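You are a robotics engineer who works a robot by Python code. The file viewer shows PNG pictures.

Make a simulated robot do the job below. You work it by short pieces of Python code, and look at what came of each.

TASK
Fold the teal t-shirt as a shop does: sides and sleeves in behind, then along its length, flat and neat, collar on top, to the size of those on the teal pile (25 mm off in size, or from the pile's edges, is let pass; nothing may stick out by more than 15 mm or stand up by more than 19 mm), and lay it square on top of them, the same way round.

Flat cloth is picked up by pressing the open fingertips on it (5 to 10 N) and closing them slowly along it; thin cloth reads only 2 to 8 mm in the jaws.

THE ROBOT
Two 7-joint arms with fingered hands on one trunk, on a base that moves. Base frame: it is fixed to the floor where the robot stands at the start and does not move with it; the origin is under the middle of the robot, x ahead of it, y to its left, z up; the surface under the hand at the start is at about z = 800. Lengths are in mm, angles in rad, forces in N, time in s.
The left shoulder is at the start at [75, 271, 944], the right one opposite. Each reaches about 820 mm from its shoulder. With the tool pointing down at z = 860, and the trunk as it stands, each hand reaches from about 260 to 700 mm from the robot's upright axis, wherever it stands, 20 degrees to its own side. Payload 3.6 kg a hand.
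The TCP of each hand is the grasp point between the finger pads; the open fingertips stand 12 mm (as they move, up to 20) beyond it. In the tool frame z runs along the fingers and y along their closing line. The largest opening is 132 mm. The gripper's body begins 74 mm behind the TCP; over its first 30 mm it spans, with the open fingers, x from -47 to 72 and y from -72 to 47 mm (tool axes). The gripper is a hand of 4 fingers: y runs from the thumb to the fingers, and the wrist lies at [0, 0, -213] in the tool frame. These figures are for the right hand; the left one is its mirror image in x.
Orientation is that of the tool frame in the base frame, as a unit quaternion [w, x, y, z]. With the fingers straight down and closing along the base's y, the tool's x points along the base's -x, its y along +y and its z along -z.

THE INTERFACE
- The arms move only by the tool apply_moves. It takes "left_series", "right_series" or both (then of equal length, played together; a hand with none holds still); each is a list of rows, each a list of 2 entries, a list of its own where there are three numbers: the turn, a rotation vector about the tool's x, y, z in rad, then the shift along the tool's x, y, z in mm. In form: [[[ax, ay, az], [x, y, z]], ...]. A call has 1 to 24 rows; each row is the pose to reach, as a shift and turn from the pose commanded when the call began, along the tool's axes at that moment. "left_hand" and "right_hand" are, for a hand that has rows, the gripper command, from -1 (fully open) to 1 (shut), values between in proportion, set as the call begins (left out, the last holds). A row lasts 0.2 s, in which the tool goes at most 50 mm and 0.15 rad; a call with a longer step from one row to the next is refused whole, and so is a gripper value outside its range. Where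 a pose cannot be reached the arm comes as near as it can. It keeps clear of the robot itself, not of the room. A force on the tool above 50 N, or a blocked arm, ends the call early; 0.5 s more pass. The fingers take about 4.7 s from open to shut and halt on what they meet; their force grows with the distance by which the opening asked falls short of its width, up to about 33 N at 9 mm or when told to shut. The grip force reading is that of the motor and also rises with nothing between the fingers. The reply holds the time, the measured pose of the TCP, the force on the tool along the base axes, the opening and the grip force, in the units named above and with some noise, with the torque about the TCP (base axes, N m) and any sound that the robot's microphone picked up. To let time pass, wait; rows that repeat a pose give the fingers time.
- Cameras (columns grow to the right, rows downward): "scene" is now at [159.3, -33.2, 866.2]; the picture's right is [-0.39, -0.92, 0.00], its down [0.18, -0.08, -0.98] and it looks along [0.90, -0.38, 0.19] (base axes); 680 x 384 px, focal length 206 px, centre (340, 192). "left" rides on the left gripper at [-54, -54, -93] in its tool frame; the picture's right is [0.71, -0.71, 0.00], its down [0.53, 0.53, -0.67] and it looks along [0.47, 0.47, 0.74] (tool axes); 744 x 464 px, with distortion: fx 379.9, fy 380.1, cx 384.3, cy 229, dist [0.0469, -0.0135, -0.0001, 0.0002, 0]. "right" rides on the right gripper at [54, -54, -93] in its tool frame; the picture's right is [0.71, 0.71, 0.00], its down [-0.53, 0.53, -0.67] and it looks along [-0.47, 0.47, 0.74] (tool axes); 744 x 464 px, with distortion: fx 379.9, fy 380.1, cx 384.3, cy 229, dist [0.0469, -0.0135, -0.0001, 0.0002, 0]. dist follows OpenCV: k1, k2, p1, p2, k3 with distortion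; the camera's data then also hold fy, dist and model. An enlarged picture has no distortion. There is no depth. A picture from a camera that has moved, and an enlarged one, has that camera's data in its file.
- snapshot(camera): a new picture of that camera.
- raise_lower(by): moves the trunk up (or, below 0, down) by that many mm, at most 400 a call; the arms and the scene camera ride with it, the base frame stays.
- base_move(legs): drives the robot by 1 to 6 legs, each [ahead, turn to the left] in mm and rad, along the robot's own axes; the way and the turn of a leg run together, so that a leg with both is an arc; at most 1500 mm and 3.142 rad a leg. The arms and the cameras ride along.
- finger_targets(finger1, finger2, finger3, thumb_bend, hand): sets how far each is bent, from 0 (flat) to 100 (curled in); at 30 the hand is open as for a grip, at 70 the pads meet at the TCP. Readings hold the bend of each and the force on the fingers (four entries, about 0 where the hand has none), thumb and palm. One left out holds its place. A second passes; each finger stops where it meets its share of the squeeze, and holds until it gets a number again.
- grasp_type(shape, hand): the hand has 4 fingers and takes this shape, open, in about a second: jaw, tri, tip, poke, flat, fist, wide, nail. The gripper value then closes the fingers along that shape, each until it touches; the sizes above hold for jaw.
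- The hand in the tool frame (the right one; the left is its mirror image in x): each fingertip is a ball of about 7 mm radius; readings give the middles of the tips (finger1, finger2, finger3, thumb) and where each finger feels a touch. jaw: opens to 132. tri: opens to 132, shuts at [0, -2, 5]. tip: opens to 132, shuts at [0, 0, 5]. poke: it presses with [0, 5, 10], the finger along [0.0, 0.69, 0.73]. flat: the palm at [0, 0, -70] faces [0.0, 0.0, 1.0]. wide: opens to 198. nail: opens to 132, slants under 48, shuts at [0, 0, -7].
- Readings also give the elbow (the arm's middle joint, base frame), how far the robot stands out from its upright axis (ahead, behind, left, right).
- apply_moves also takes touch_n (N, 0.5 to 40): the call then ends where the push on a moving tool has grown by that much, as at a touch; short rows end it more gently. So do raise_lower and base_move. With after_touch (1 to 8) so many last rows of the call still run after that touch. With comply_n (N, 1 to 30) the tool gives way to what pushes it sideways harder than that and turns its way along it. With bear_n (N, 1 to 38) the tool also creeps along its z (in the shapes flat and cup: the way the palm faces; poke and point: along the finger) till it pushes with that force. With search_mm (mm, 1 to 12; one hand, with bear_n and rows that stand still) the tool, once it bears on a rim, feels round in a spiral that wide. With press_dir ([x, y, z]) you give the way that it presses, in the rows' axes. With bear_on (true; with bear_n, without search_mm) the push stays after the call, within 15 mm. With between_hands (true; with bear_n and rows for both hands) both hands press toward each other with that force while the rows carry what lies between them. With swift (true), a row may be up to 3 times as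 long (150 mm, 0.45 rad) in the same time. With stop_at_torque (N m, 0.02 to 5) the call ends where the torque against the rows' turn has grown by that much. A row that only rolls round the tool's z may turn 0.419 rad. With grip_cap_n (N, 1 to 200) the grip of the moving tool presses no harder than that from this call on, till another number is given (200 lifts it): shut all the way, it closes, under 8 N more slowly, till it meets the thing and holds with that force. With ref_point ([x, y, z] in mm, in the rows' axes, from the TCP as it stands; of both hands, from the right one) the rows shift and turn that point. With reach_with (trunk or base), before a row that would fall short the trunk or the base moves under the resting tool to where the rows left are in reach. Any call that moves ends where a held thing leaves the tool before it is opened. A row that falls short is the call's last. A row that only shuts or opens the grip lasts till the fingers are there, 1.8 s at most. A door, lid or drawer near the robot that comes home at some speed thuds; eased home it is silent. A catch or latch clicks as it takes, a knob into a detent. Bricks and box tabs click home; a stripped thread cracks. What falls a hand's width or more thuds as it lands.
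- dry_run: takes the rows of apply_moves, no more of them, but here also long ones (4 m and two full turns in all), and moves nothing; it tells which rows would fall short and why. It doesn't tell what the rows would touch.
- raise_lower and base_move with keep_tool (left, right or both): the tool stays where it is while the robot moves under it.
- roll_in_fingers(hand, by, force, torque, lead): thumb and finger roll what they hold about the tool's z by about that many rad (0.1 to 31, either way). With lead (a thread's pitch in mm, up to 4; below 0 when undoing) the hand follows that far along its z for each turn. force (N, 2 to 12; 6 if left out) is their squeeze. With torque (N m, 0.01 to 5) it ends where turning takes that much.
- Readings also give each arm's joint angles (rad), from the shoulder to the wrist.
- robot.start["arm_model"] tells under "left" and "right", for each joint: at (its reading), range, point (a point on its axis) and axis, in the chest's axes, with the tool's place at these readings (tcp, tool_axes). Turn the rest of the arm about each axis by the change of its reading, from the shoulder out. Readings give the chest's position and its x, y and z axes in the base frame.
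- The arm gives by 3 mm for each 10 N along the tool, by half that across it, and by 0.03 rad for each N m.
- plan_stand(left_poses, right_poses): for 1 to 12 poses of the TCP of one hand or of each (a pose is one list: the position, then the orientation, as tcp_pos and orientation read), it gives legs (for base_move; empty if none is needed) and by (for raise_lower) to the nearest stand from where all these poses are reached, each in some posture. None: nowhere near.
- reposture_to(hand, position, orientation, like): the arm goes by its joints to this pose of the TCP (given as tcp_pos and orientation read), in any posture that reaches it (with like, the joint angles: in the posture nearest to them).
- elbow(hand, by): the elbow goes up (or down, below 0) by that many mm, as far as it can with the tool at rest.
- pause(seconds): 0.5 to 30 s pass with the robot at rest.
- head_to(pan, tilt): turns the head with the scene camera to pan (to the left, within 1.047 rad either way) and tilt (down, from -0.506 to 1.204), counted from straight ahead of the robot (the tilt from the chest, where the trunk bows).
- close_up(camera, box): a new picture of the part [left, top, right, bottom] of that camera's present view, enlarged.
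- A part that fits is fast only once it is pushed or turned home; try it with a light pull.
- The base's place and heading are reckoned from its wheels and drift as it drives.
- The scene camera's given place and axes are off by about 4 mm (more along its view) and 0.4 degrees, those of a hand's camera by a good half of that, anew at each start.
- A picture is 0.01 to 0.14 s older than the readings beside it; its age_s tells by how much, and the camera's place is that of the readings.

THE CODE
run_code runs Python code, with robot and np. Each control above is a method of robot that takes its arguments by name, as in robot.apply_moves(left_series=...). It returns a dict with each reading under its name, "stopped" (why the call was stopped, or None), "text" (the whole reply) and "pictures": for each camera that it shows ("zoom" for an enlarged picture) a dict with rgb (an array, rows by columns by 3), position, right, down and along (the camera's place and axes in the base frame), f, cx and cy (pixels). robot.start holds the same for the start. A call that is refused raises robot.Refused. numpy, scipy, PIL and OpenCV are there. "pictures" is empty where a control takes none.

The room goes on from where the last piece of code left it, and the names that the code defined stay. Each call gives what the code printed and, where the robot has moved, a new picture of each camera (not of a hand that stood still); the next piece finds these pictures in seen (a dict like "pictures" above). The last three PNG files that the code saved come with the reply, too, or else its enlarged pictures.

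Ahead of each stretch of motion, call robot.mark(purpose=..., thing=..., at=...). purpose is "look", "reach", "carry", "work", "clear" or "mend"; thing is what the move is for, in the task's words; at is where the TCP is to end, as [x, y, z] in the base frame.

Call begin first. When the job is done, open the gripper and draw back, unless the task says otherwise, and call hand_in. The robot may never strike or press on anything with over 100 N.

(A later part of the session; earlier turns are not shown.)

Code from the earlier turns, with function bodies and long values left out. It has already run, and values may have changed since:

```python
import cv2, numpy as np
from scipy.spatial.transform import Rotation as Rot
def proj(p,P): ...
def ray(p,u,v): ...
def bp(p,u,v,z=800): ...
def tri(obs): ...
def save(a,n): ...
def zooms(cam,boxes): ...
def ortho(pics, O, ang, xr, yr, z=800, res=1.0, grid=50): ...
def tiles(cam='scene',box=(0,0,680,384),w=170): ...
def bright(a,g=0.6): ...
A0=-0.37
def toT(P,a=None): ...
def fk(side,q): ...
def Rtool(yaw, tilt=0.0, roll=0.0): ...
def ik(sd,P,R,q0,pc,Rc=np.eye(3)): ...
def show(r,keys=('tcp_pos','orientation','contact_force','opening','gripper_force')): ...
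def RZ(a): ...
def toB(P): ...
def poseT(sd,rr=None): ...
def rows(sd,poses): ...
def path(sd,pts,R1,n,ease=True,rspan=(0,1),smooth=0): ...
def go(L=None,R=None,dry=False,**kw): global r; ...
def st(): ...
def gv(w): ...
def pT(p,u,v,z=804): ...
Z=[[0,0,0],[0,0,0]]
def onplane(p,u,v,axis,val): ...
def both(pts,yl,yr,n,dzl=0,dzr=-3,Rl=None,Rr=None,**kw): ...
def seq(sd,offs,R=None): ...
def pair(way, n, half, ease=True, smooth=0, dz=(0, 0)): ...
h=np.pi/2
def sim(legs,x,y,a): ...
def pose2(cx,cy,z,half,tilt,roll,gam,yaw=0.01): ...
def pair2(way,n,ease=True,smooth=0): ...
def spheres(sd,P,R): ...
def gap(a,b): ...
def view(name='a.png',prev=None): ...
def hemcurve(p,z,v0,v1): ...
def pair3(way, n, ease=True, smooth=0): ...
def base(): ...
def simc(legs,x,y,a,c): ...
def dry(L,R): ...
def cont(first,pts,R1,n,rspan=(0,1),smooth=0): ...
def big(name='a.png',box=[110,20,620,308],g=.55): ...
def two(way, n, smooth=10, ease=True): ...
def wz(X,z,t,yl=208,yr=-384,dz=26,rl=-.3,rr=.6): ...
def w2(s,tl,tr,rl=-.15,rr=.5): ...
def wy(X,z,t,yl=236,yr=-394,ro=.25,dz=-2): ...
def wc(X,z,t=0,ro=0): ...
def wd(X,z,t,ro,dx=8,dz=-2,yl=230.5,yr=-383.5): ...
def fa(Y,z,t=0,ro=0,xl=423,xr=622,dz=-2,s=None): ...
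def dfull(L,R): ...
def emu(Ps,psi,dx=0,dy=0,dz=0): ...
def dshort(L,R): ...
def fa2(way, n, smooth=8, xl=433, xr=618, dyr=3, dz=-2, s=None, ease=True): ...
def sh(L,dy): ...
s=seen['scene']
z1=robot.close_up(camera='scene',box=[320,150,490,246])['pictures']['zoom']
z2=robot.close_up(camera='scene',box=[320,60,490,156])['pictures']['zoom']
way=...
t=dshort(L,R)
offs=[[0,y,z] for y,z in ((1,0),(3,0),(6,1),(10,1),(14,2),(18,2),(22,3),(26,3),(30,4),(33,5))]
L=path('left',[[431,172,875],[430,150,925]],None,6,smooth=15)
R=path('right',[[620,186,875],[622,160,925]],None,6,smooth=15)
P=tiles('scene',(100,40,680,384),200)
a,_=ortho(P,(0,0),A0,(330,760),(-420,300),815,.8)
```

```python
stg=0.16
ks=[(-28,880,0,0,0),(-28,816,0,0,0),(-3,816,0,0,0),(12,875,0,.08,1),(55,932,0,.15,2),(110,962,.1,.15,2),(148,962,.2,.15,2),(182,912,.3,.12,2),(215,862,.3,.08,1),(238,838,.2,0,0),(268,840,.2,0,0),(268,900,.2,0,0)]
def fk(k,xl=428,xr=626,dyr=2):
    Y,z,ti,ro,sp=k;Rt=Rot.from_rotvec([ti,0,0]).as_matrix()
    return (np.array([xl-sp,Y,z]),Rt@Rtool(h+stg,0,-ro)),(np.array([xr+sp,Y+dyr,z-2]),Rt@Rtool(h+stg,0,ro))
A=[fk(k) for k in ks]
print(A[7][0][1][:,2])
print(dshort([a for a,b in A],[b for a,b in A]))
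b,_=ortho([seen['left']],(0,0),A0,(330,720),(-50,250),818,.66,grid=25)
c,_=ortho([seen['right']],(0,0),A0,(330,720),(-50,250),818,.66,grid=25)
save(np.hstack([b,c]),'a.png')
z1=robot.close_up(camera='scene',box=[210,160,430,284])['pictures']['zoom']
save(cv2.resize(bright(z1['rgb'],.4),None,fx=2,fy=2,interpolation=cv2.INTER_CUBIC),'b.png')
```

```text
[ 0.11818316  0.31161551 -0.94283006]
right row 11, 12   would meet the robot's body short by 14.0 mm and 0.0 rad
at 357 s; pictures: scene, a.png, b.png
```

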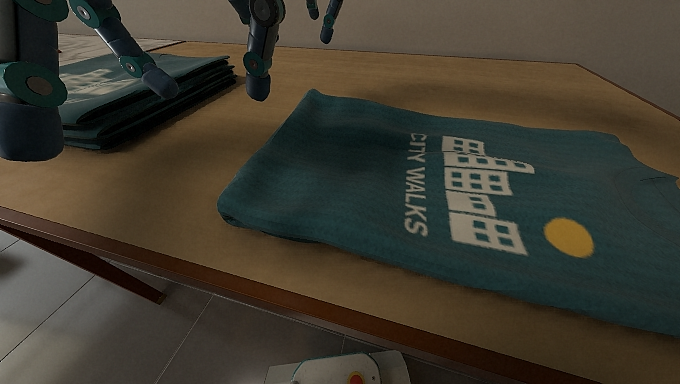

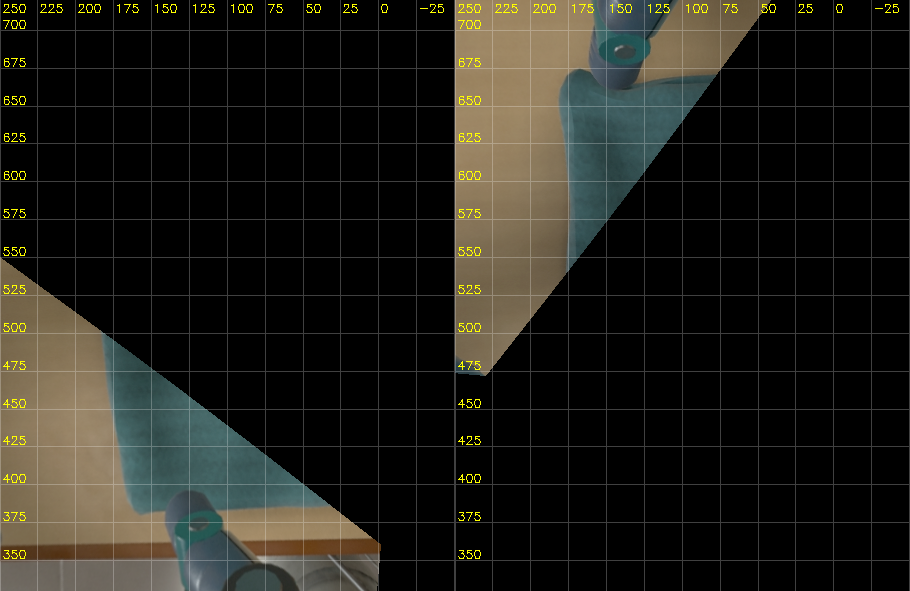

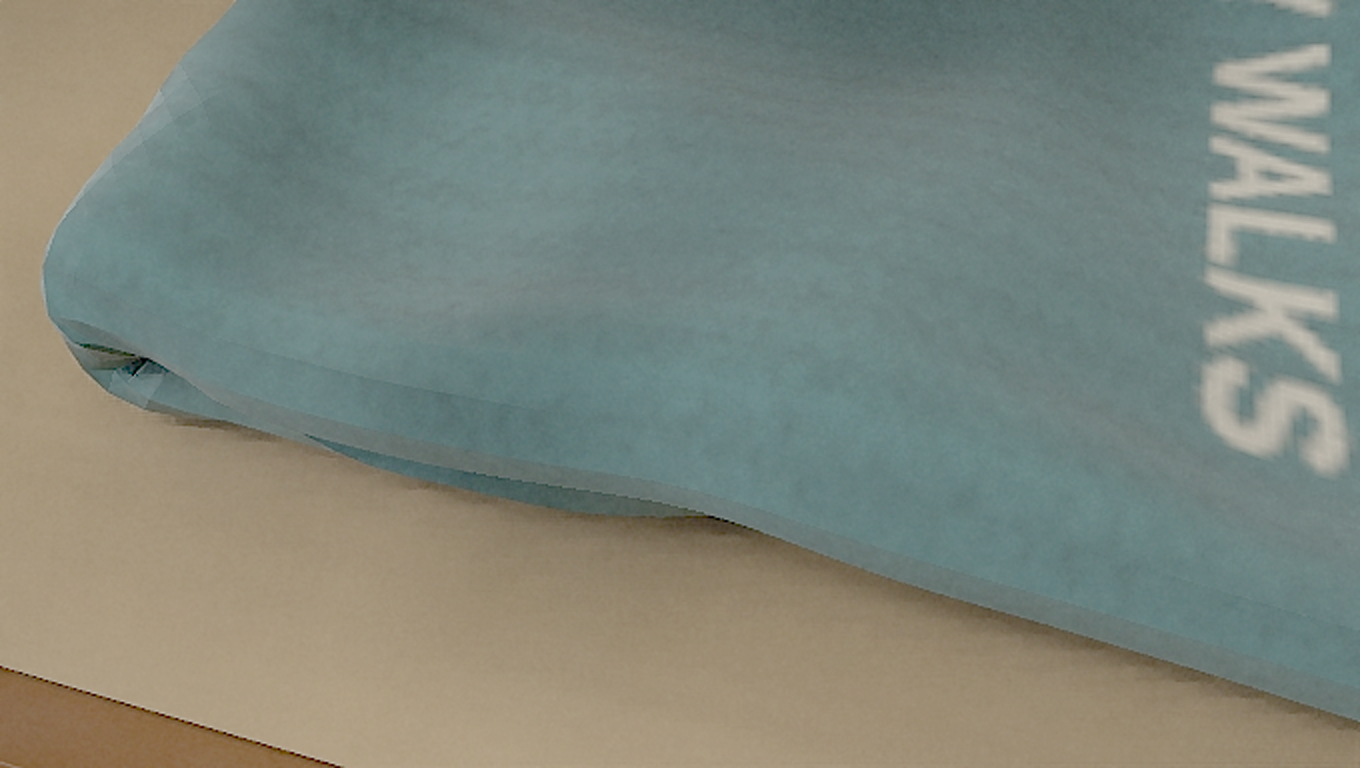

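```python
robot.mark(purpose='reach',thing='teal t-shirt: just behind the tucked hem, to roll the fold to the middle',at=toB([428,-22,816]).round().tolist())
a,b=fk((-22,836,0,0,0))
L=path('left',[[428,0,900],[428,-22,865],a[0]],a[1],10,smooth=20);R=path('right',[[626,2,898],[626,-20,863],b[0]],b[1],10,smooth=20)
print(dshort(L,R));go(L,R,left_hand=gv(38),right_hand=gv(38))
r=robot.apply_moves(left_series=[Z]*8,right_series=[Z]*8,bear_n=7);st()
print(r['left_fingertips'],r['right_fingertips'])
```

```text
every row is in reach
t 359.4 stopped None chest [136.7, -88.1, 1109.0]
  left [427.3 -22.4 836.4] z [-0.01 -0.   -1.  ] y [-0.16  0.99 -0.  ] F [0.7 0.3 0.1] open 37.6 grip 0.2 ff [0.0, 0.0, 0.0, 0.0, 0.0, 0.0]
  right [626.5 -19.7 833.1] z [-0.  0. -1.] y [-0.16  0.99  0.  ] F [ 0.2 -0.  -0.3] open 37.6 grip 0.1 ff [0.0, 0.0, 0.0, 0.0, 0.1, 0.1]
  > left joints allow a turn about the tool's z of: [3.142, -2.967]
  > right joints allow a turn about the tool's z of: [3.142, -2.793]
  > stops so far: 1
t 361.5 stopped None chest [136.1, -87.9, 1109.0]
  left [427.3 -22.6 817.8] z [-0. -0. -1.] y [-0.16  0.99 -0.  ] F [0.  0.4 3.5] open 38.1 grip 0.1 ff [0.0, 0.1, 0.1, 0.0, 0.0, 0.0]
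  right [627.4 -19.  814.2] z [-0.  0. -1.] y [-0.16  0.99  0.  ] F [ 0.5 -0.8  7.5] open 38.6 grip 0.1 ff [0.0, 0.0, 0.0, 0.1, 0.0, 0.0]
  > left joints allow a turn about the tool's z of: [3.142, -2.967]
  > right joints allow a turn about the tool's z of: [3.142, -2.793]
  > stops so far: 1
[[-92.4, 0.8, -5.7], [0.3, 24.5, 5.1], [95.5, -0.1, -9.6], [0.0, -25.9, 4.8]] [[93.1, 0.1, -7.0], [-0.4, 25.7, 5.5], [-95.3, -0.2, -8.7], [-0.3, -26.2, 4.3]]
at 362 s; pictures: scene, right, left
```

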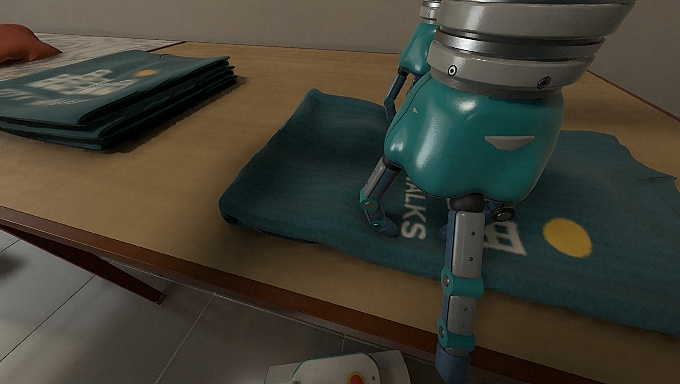

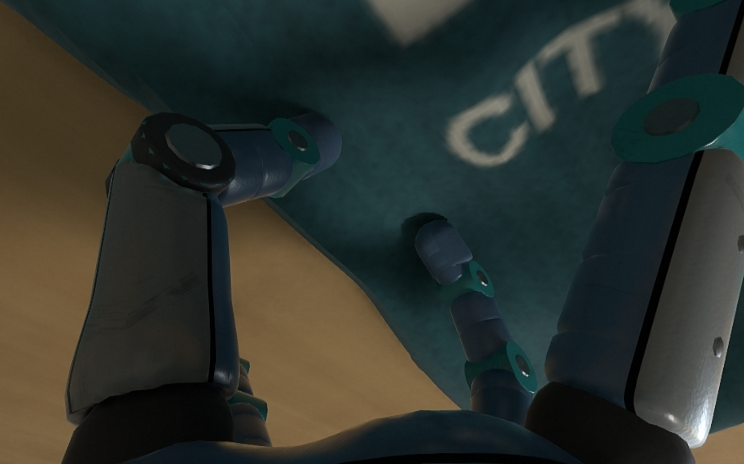

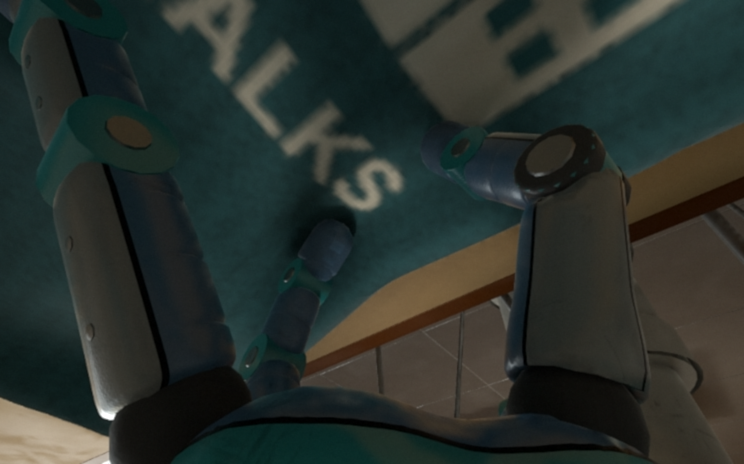

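```python
r=robot.apply_moves(left_series=[Z]*3,right_series=[Z]*3,bear_n=7.5);st()
S=[[[0,0,0],[0,min(19,2.5*(i+1)),0]] for i in range(10)]
r=robot.apply_moves(left_series=S,right_series=S,bear_n=7.5,left_hand=1,right_hand=1);st()
print(r['left_fingertips'],r['right_fingertips'])
```

```text
t 362.9 stopped None chest [135.9, -87.9, 1109.0]
  left [427.3 -23.2 816.7] z [-0. -0. -1.] y [-0.16  0.99 -0.  ] F [-0.6  0.4  7.4] open 37.7 grip 0.0 ff [0.1, 0.1, 0.0, 0.0, 0.0, 0.0]
  right [627.3 -18.9 814.3] z [ 0.  0. -1.] y [-0.16  0.99  0.  ] F [ 0.9 -0.8  7.1] open 37.8 grip 0.2 ff [0.1, 0.0, 0.1, 0.0, 0.1, 0.0]
  > left joints allow a turn about the tool's z of: [3.142, -2.967]
  > right joints allow a turn about the tool's z of: [3.142, -2.793]
  > stops so far: 1
t 365.4 stopped None chest [136.2, -88.0, 1108.9]
  left [423.9  -5.1 816. ] z [-0.   -0.01 -1.  ] y [-0.16  0.99 -0.01] F [ 0.2 -0.8  4. ] open 3.7 grip 32.5 ff [0.1, 0.1, 0.1, 0.0, 0.0, 0.1]
  right [6.237e+02 1.000e-01 8.150e+02] z [-0.    0.01 -1.  ] y [-0.16  0.99  0.01] F [0.3 0.  6.3] open 3.2 grip 33.0 ff [0.1, 0.1, 0.0, 0.0, 0.1, 0.0]
  > left joints allow a turn about the tool's z of: [3.142, -2.967]
  > right joints allow a turn about the tool's z of: [2.967, -2.793]
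  > stops so far: 1
[[-86.6, 0.1, -1.7], [-0.3, 4.7, 4.1], [90.1, 0.3, -3.8], [-0.3, -9.3, 5.0]] [[88.5, 0.3, -3.2], [0.2, 3.1, 6.0], [-90.1, 0.3, -3.9], [-0.7, -10.9, 3.3]]
at 365 s; pictures: scene, right, left
```

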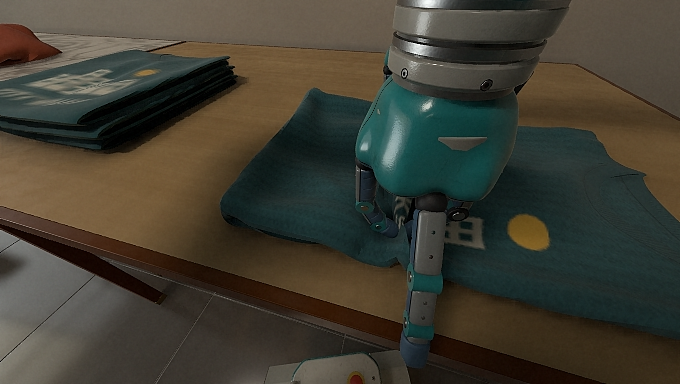

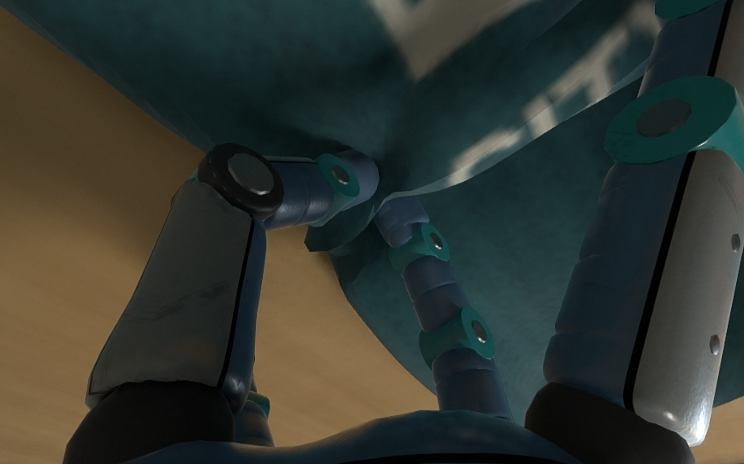

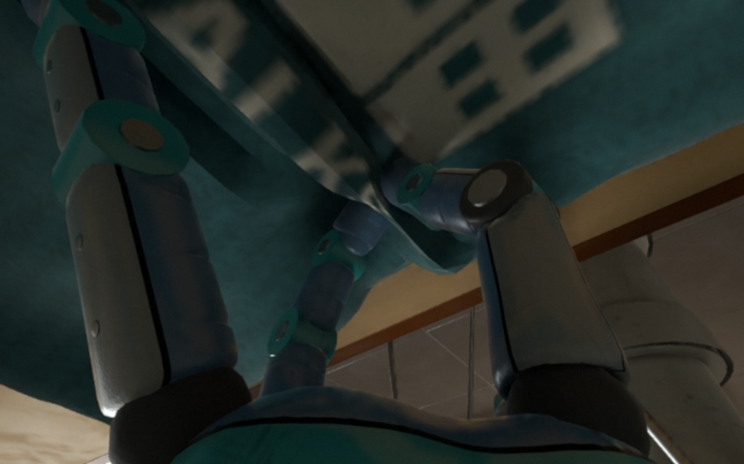

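```python
robot.mark(purpose='work',thing='teal t-shirt: fold along its length, roll the fold to the middle',at=toB([426,110,955]).round().tolist())
way=[(-5,816,0,0,0),(10,872,0,.08,1),(50,925,0,.15,2),(105,955,.1,.15,2)]
L,R=fa2(way,12,smooth=10,xl=425,xr=625,dyr=4,dz=-1)
print(dshort(L,R));go(L,R)
z=big('a.png',box=[140,20,680,325],g=.45)
```

```text
every row is in reach
t 368.5 stopped None chest [137.3, -88.1, 1107.8]
  left [423.7 105.9 953.3] z [ 0.15  0.13 -0.98] y [-0.16  0.98  0.1 ] F [ 0.4  0.3 -0.3] open 3.6 grip 33.3 ff [0.1, 0.0, 0.1, 0.1, 0.0, 0.0]
  right [626.9 108.3 950.2] z [-0.15  0.07 -0.99] y [-0.16  0.98  0.09] F [ 0.4 -0.6 -1.1] open 3.2 grip 33.3 ff [0.0, 0.0, 0.0, 0.0, 0.1, 0.1]
  > left joints allow a turn about the tool's z of: [3.142, -2.793]
  > right joints allow a turn about the tool's z of: [3.665, -2.618]
  > stops so far: 1
at 369 s; pictures: scene, right, left, a.png
```

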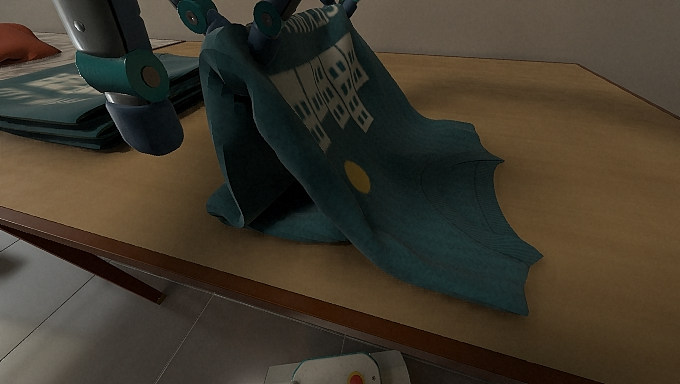

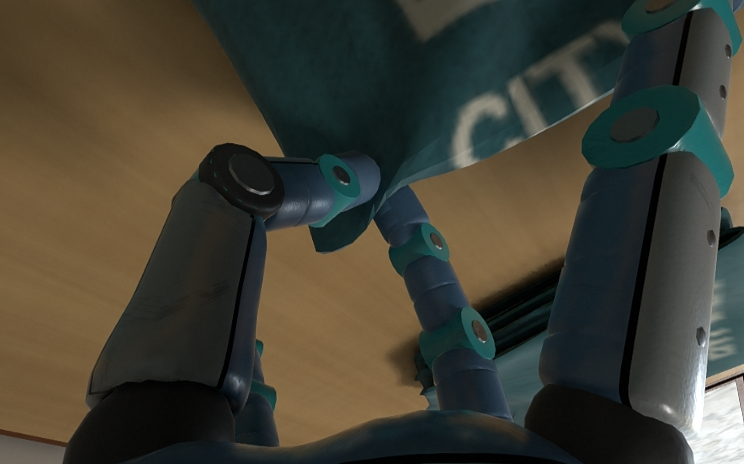

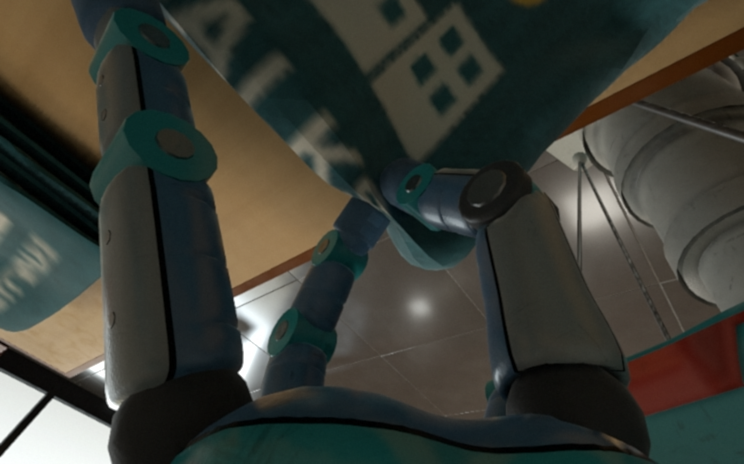

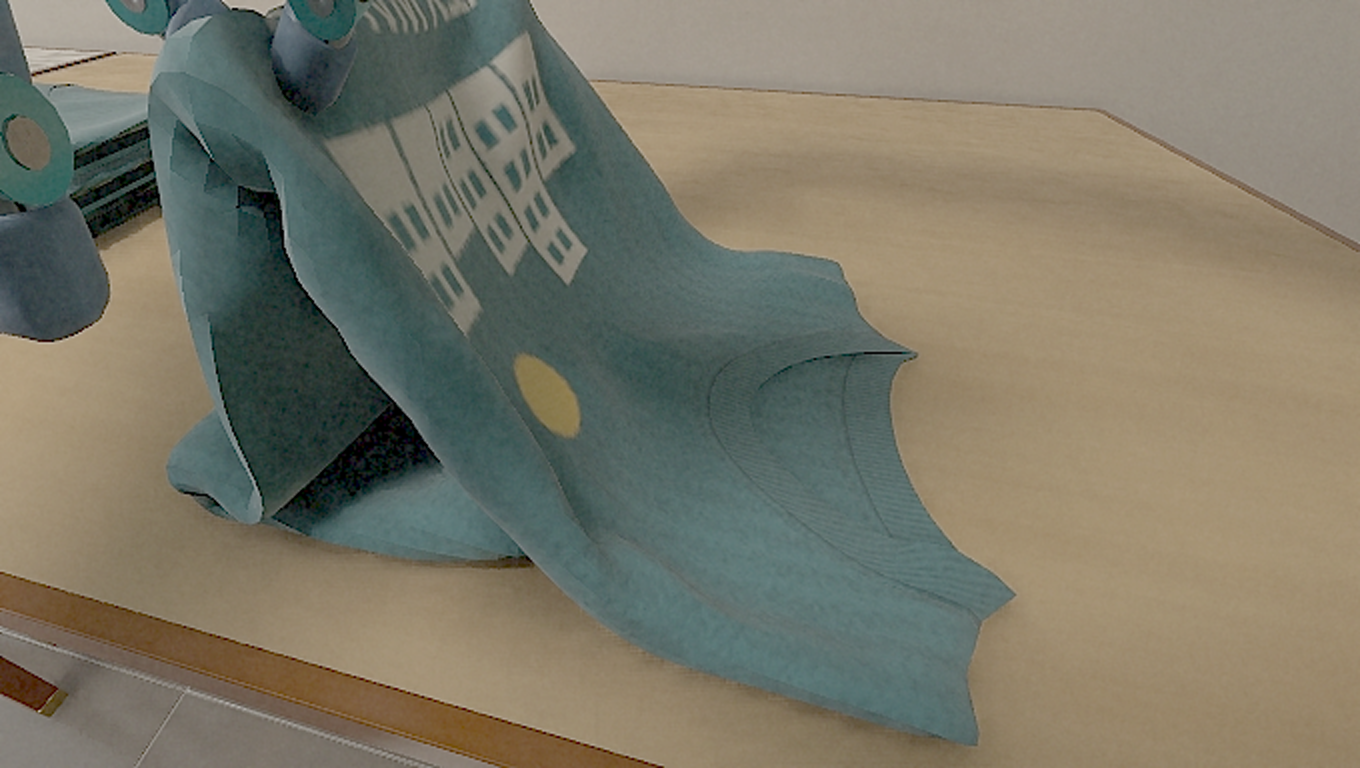

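```python
s=seen['scene']
for nm,u,v,z in [('near tip',543,257,812),('far tip',505,161,810),('near sh',528,316,808),('far sh',473,124,815),('hem edge',350,243,806),('hem e2',300,240,806),('kink',243,226,815),('U',207,207,820)]:
    print(nm,pT(s,u,v,z))
z1=robot.close_up(camera='scene',box=[190,130,410,254])['pictures']['zoom']
save(cv2.resize(bright(z1['rgb'],.35),None,fx=2,fy=2,interpolation=cv2.INTER_CUBIC),'b.png')
```

```text
near tip [ 431.5 -134.3  812. ]
far tip [ 579.8 -140.7  810. ]
near sh [ 377.7 -108.9  808. ]
far sh [ 669.7 -111.7  815. ]
hem edge [402.1  33.2 806. ]
hem e2 [392.   80.7 806. ]
kink [386.6 137.  815. ]
U [394.4 182.6 820. ]
at 372 s; pictures: b.png
```

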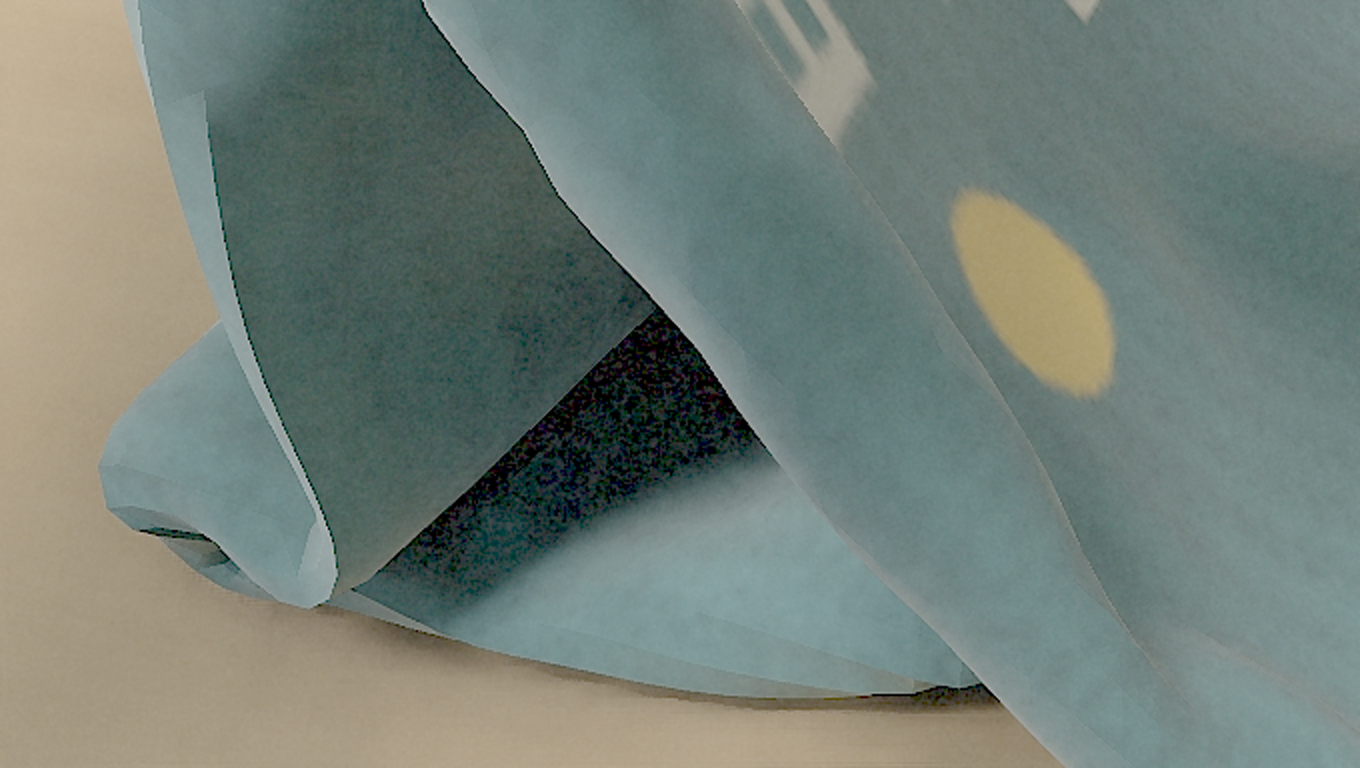

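```python
way=[(106,953,.1,.15,2),(130,985,.1,.15,2),(166,1003,.15,.15,2)]
L,R=fa2(way,7,smooth=8,xl=425,xr=625,dyr=4,dz=-1)
print(dshort(L,R));go(L,R)
z=big('a.png',box=[100,20,580,291],g=.42)
```

```text
every row is in reach
t 373.5 stopped None chest [136.9, -87.9, 1109.0]
  left [ 423.4  165.8 1003.3] z [ 0.14  0.17 -0.98] y [-0.16  0.98  0.15] F [ 0.5  0.5 -0.4] open 3.6 grip 33.4 ff [0.0, 0.0, 0.0, 0.0, 0.0, 0.1]
  right [ 627.6  170.5 1002.4] z [-0.14  0.12 -0.98] y [-0.16  0.98  0.15] F [ 0.3 -0.5 -1.4] open 3.2 grip 32.7 ff [0.0, 0.0, 0.0, 0.0, 0.1, 0.1]
  > left joints allow a turn about the tool's z of: [2.967, -2.967]
  > right joints allow a turn about the tool's z of: [3.665, -2.618]
  > stops so far: 1
at 374 s; pictures: scene, right, left, a.png
```

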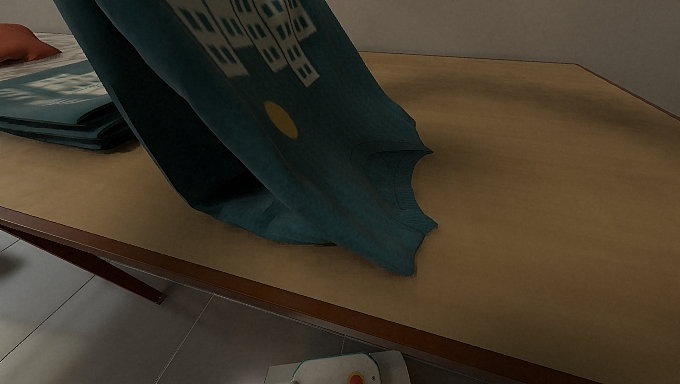

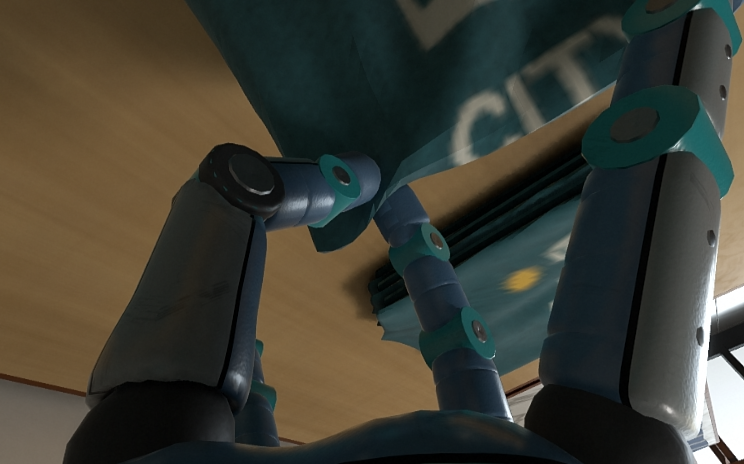

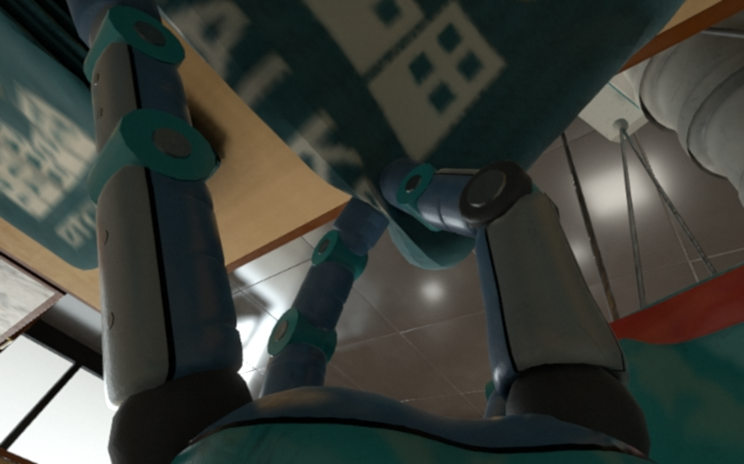

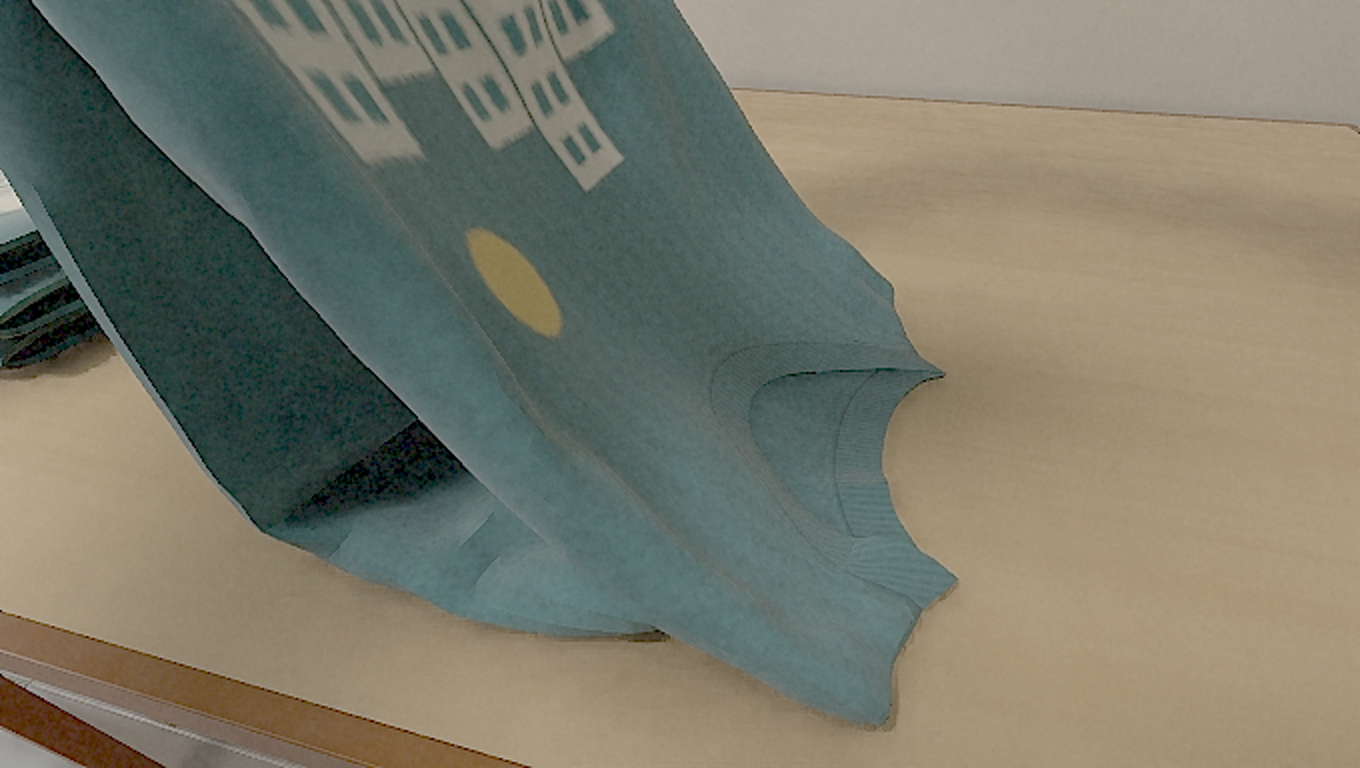

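```python
s=seen['scene']
for nm,u,v,z in [('near tip',438,226,808),('far tip',433,152,810),('near sh',413,277,805),('far sh',415,122,812),('hem edge',334,244,806),('hem e2',290,243,806),('L',192,207,810),('L',192,207,820)]:
    print(nm,pT(s,u,v,z))
z1=robot.close_up(camera='scene',box=[180,150,400,274])['pictures']['zoom']
save(cv2.resize(bright(z1['rgb'],.35),None,fx=2,fy=2,interpolation=cv2.INTER_CUBIC),'b.png')
```

```text
near tip [444.9 -48.6 808. ]
far tip [576.7 -47.  810. ]
near sh [386.1 -26.5 805. ]
far sh [658.7 -19.1 812. ]
hem edge [397.4  47.9 806. ]
hem e2 [386.9  89.  806. ]
L [396.3 209.7 810. ]
L [390.8 198.4 820. ]
at 374 s; pictures: b.png
```

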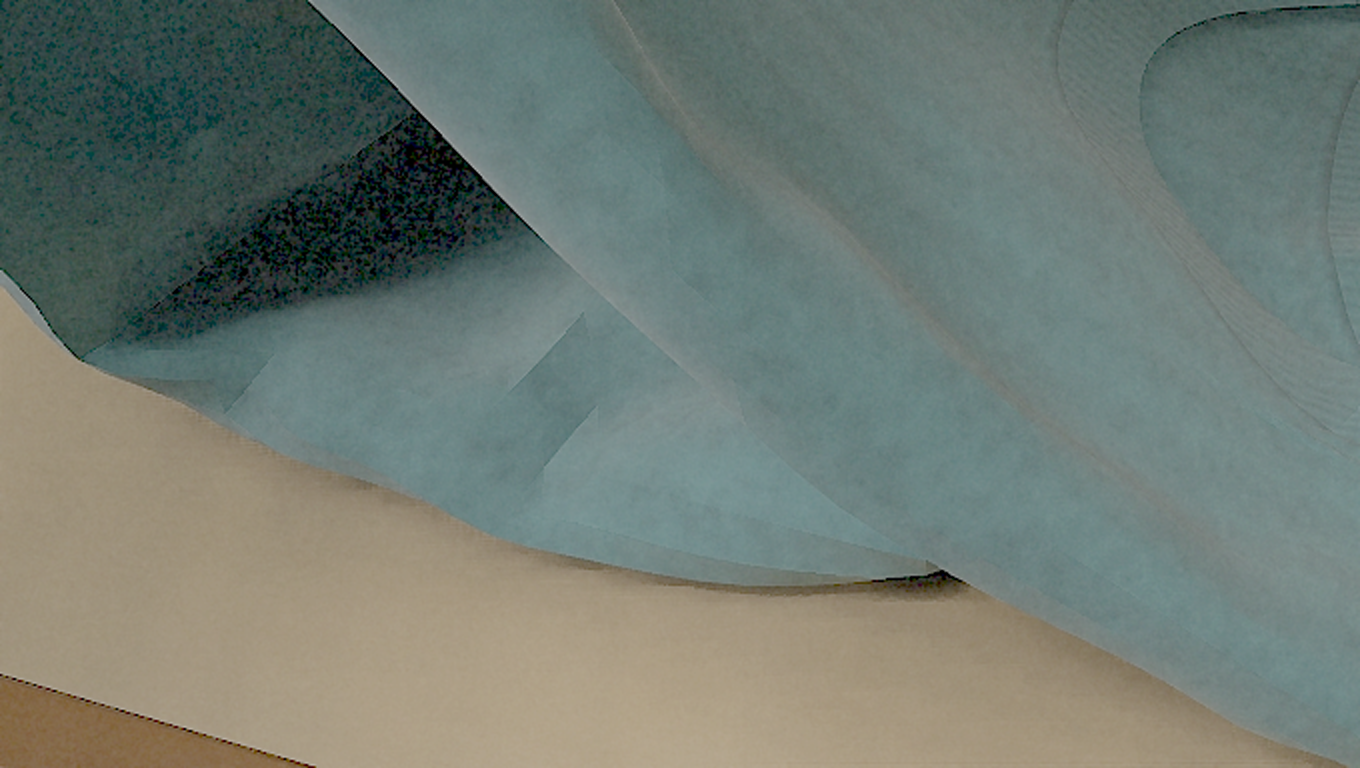

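```python
way=[(166,1003,.15,.15,2),(193,1000,.2,.15,2),(224,951,.3,.14,2),(243,908,.4,.1,1.5),(258,862,.45,.05,1),(262,843,.45,0,0)]
L,R=fa2(way,18,smooth=8,xl=425,xr=625,dyr=4,dz=-1)
e=fk((285,843,.5,0,0),425,625,4)
print(dshort(L+[e[0]],R+[e[1]]))
print([p[0].round().tolist() for p in L[9:13]])
t=dshort(L[:12],R[:12])
if t.startswith('every'):
    go(L[:12],R[:12]);z=big('a.png',box=[20,20,500,291],g=.42)
```

```text
every row is in reach
[[423.0, 235.0, 927.0], [423.0, 240.0, 915.0], [424.0, 244.0, 904.0], [424.0, 248.0, 891.0]]
t 377.8 stopped None chest [136.6, -87.7, 1112.9]
  left [423.9 245.  903.8] z [ 0.1   0.4  -0.91] y [-0.16  0.91  0.39] F [0.7 0.6 0. ] open 3.2 grip 32.7 ff [0.0, 0.1, 0.0, 0.0, 0.0, 0.1]
  right [625.9 247.7 902.3] z [-0.1   0.38 -0.92] y [-0.15  0.91  0.39] F [ 0.3 -0.5 -2.2] open 3.3 grip 32.5 ff [0.1, 0.0, 0.0, 0.1, 0.1, 0.0]
  > left joints allow a turn about the tool's z of: [2.967, -2.967]
  > right joints allow a turn about the tool's z of: [3.491, -2.618]
  > stops so far: 1
at 378 s; pictures: scene, right, left, a.png
```

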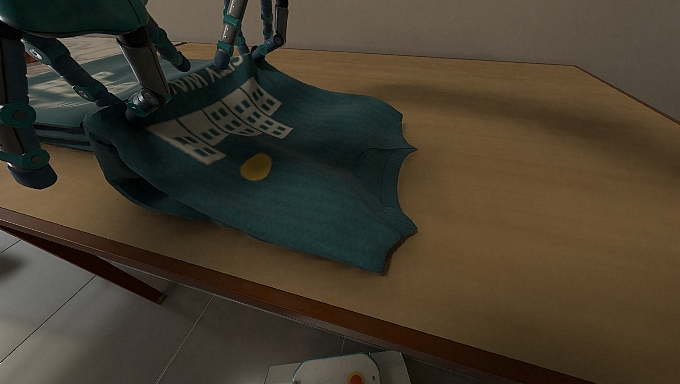

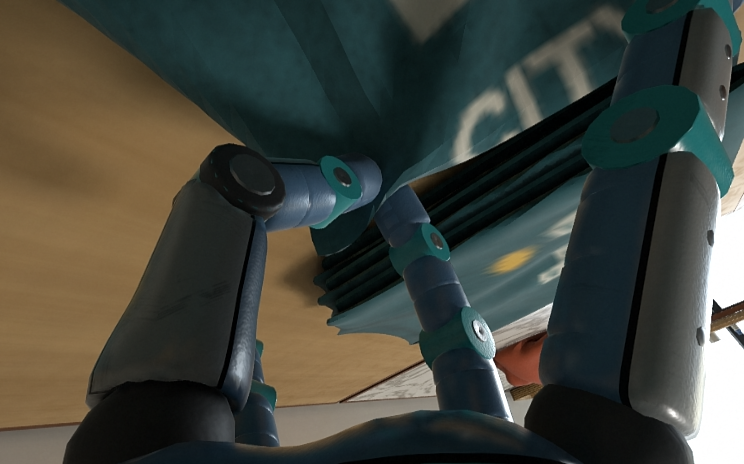

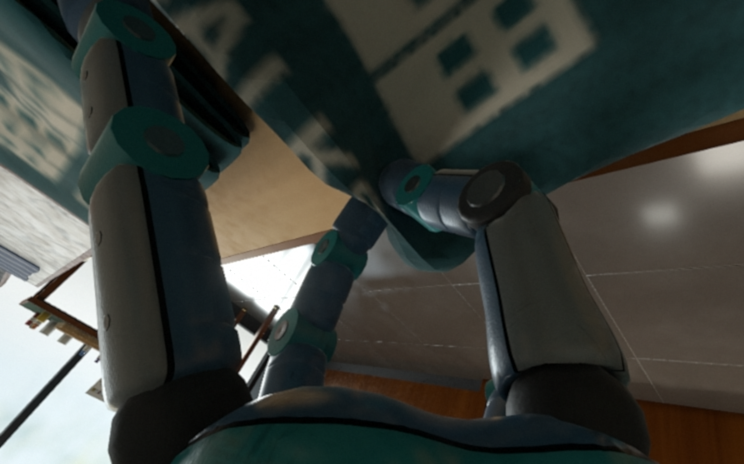

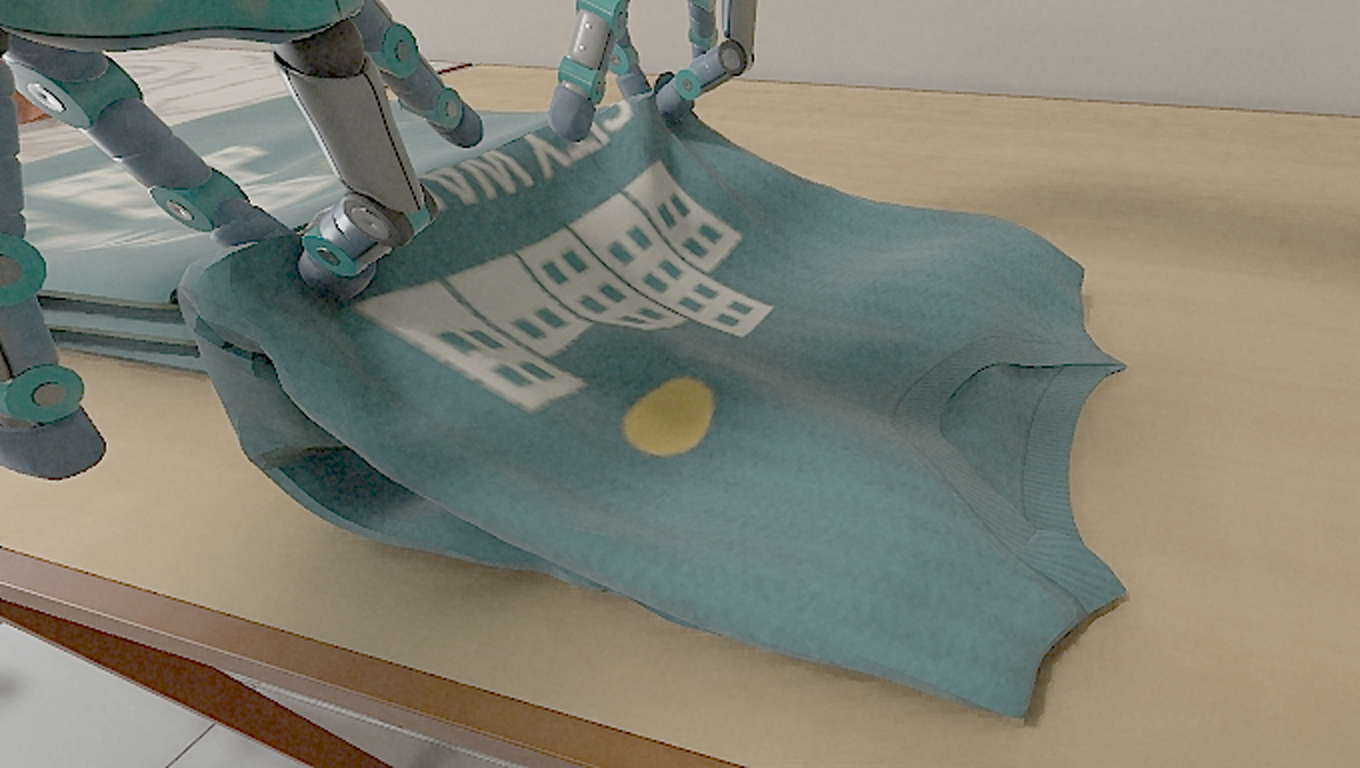

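```python
s=seen['scene']
for nm,u,v,z in [('near tip',418,231,810),('far tip',417,150,815),('near sh',381,273,810),('far sh',402,114,818),('L',110,183,815)]:
    print(nm,pT(s,u,v,z))
way=[(245,904,.4,.1,1.5),(258,864,.45,.05,1),(262,848,.45,0,0)]
L,R=fa2(way,7,smooth=6,xl=425,xr=625,dyr=4,dz=-1)
print(dshort(L,R));go(L,R);z=big('a.png',box=[20,20,500,291],g=.42)
```

```text
near tip [434.7 -29.5 810. ]
far tip [574.  -24.4 815. ]
near sh [3.816e+02 6.000e-01 8.100e+02]
far sh [679.4   4.9 818. ]
L [400.  333.5 815. ]
every row is in reach
t 379.6 stopped None chest [136.5, -87.7, 1112.9]
  left [424.2 261.8 848.3] z [-0.    0.44 -0.9 ] y [-0.16  0.89  0.43] F [0.8 0.5 0.4] open 3.2 grip 32.8 ff [0.1, 0.0, 0.0, 0.0, 0.1, 0.0]
  right [625.8 266.4 847.4] z [ 0.    0.44 -0.9 ] y [-0.16  0.89  0.43] F [ 0.4 -0.3 -1.9] open 3.3 grip 33.3 ff [0.0, 0.1, 0.0, 0.0, 0.0, 0.0]
  > left joints allow a turn about the tool's z of: [2.967, -3.142]
  > right joints allow a turn about the tool's z of: [3.316, -2.618]
  > stops so far: 1
at 380 s; pictures: scene, right, left, a.png
```

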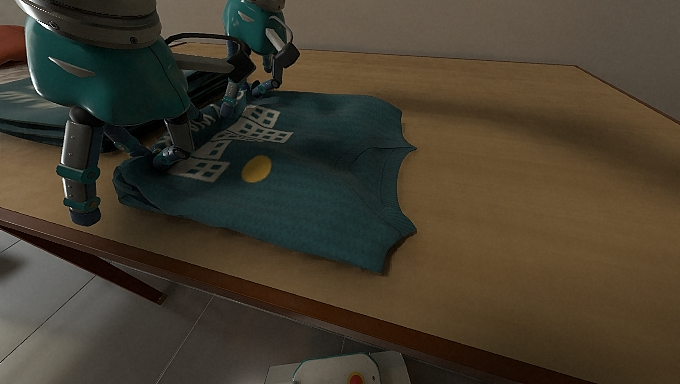

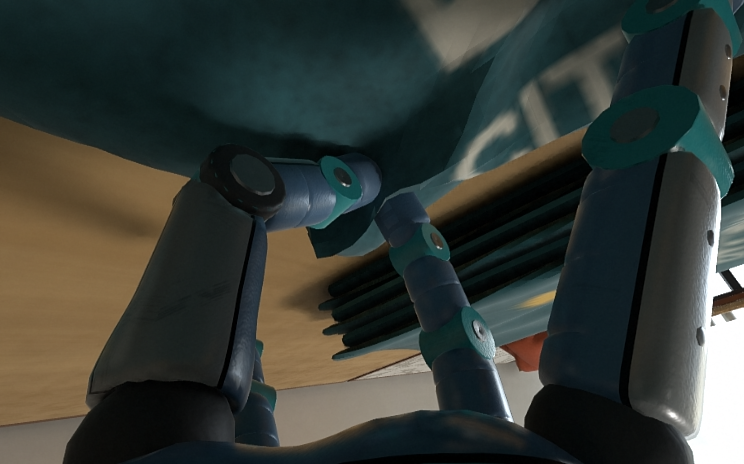

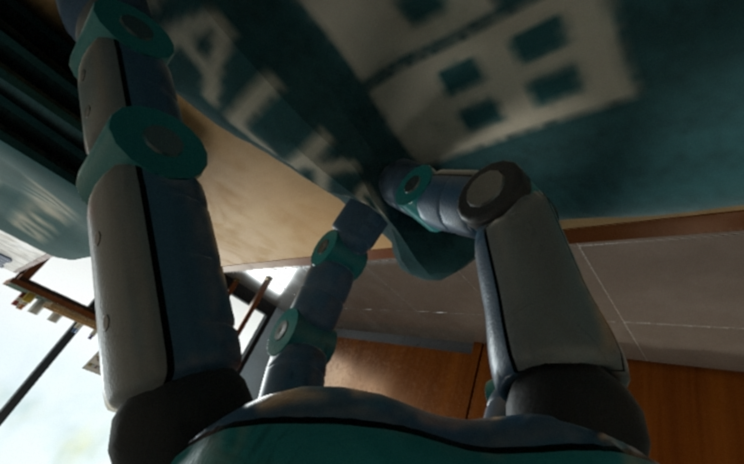

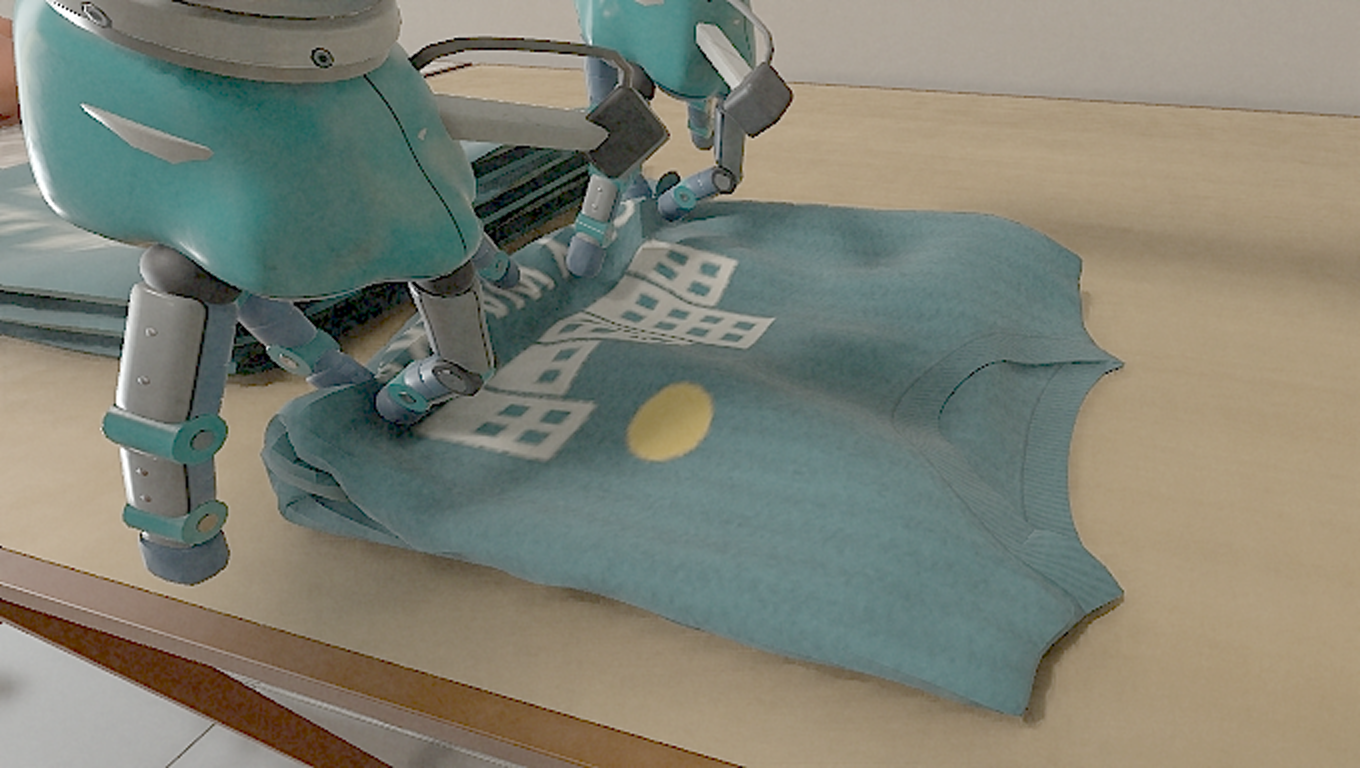

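```python
z1=robot.close_up(camera='scene',box=[90,140,210,230])['pictures']['zoom']
save(cv2.resize(bright(z1['rgb'],.35),None,fx=2,fy=2,interpolation=cv2.INTER_CUBIC),'b.png')
s=seen['scene']
for nm,u,v in [('a',113,180),('b',141,196),('c',119,201),('d',165,213),('e',118,166)]:
    print(nm,onplane(s,u,v,0,388))
print(z1['rgb'].shape)
```

```text
a [388.  283.3 843. ]
b [388.  262.1 824.9]
c [388.  319.3 799.4]
d [388.  248.6 800.3]
e [388.  250.5 868.5]
(384, 680, 3)
at 380 s; pictures: b.png
```

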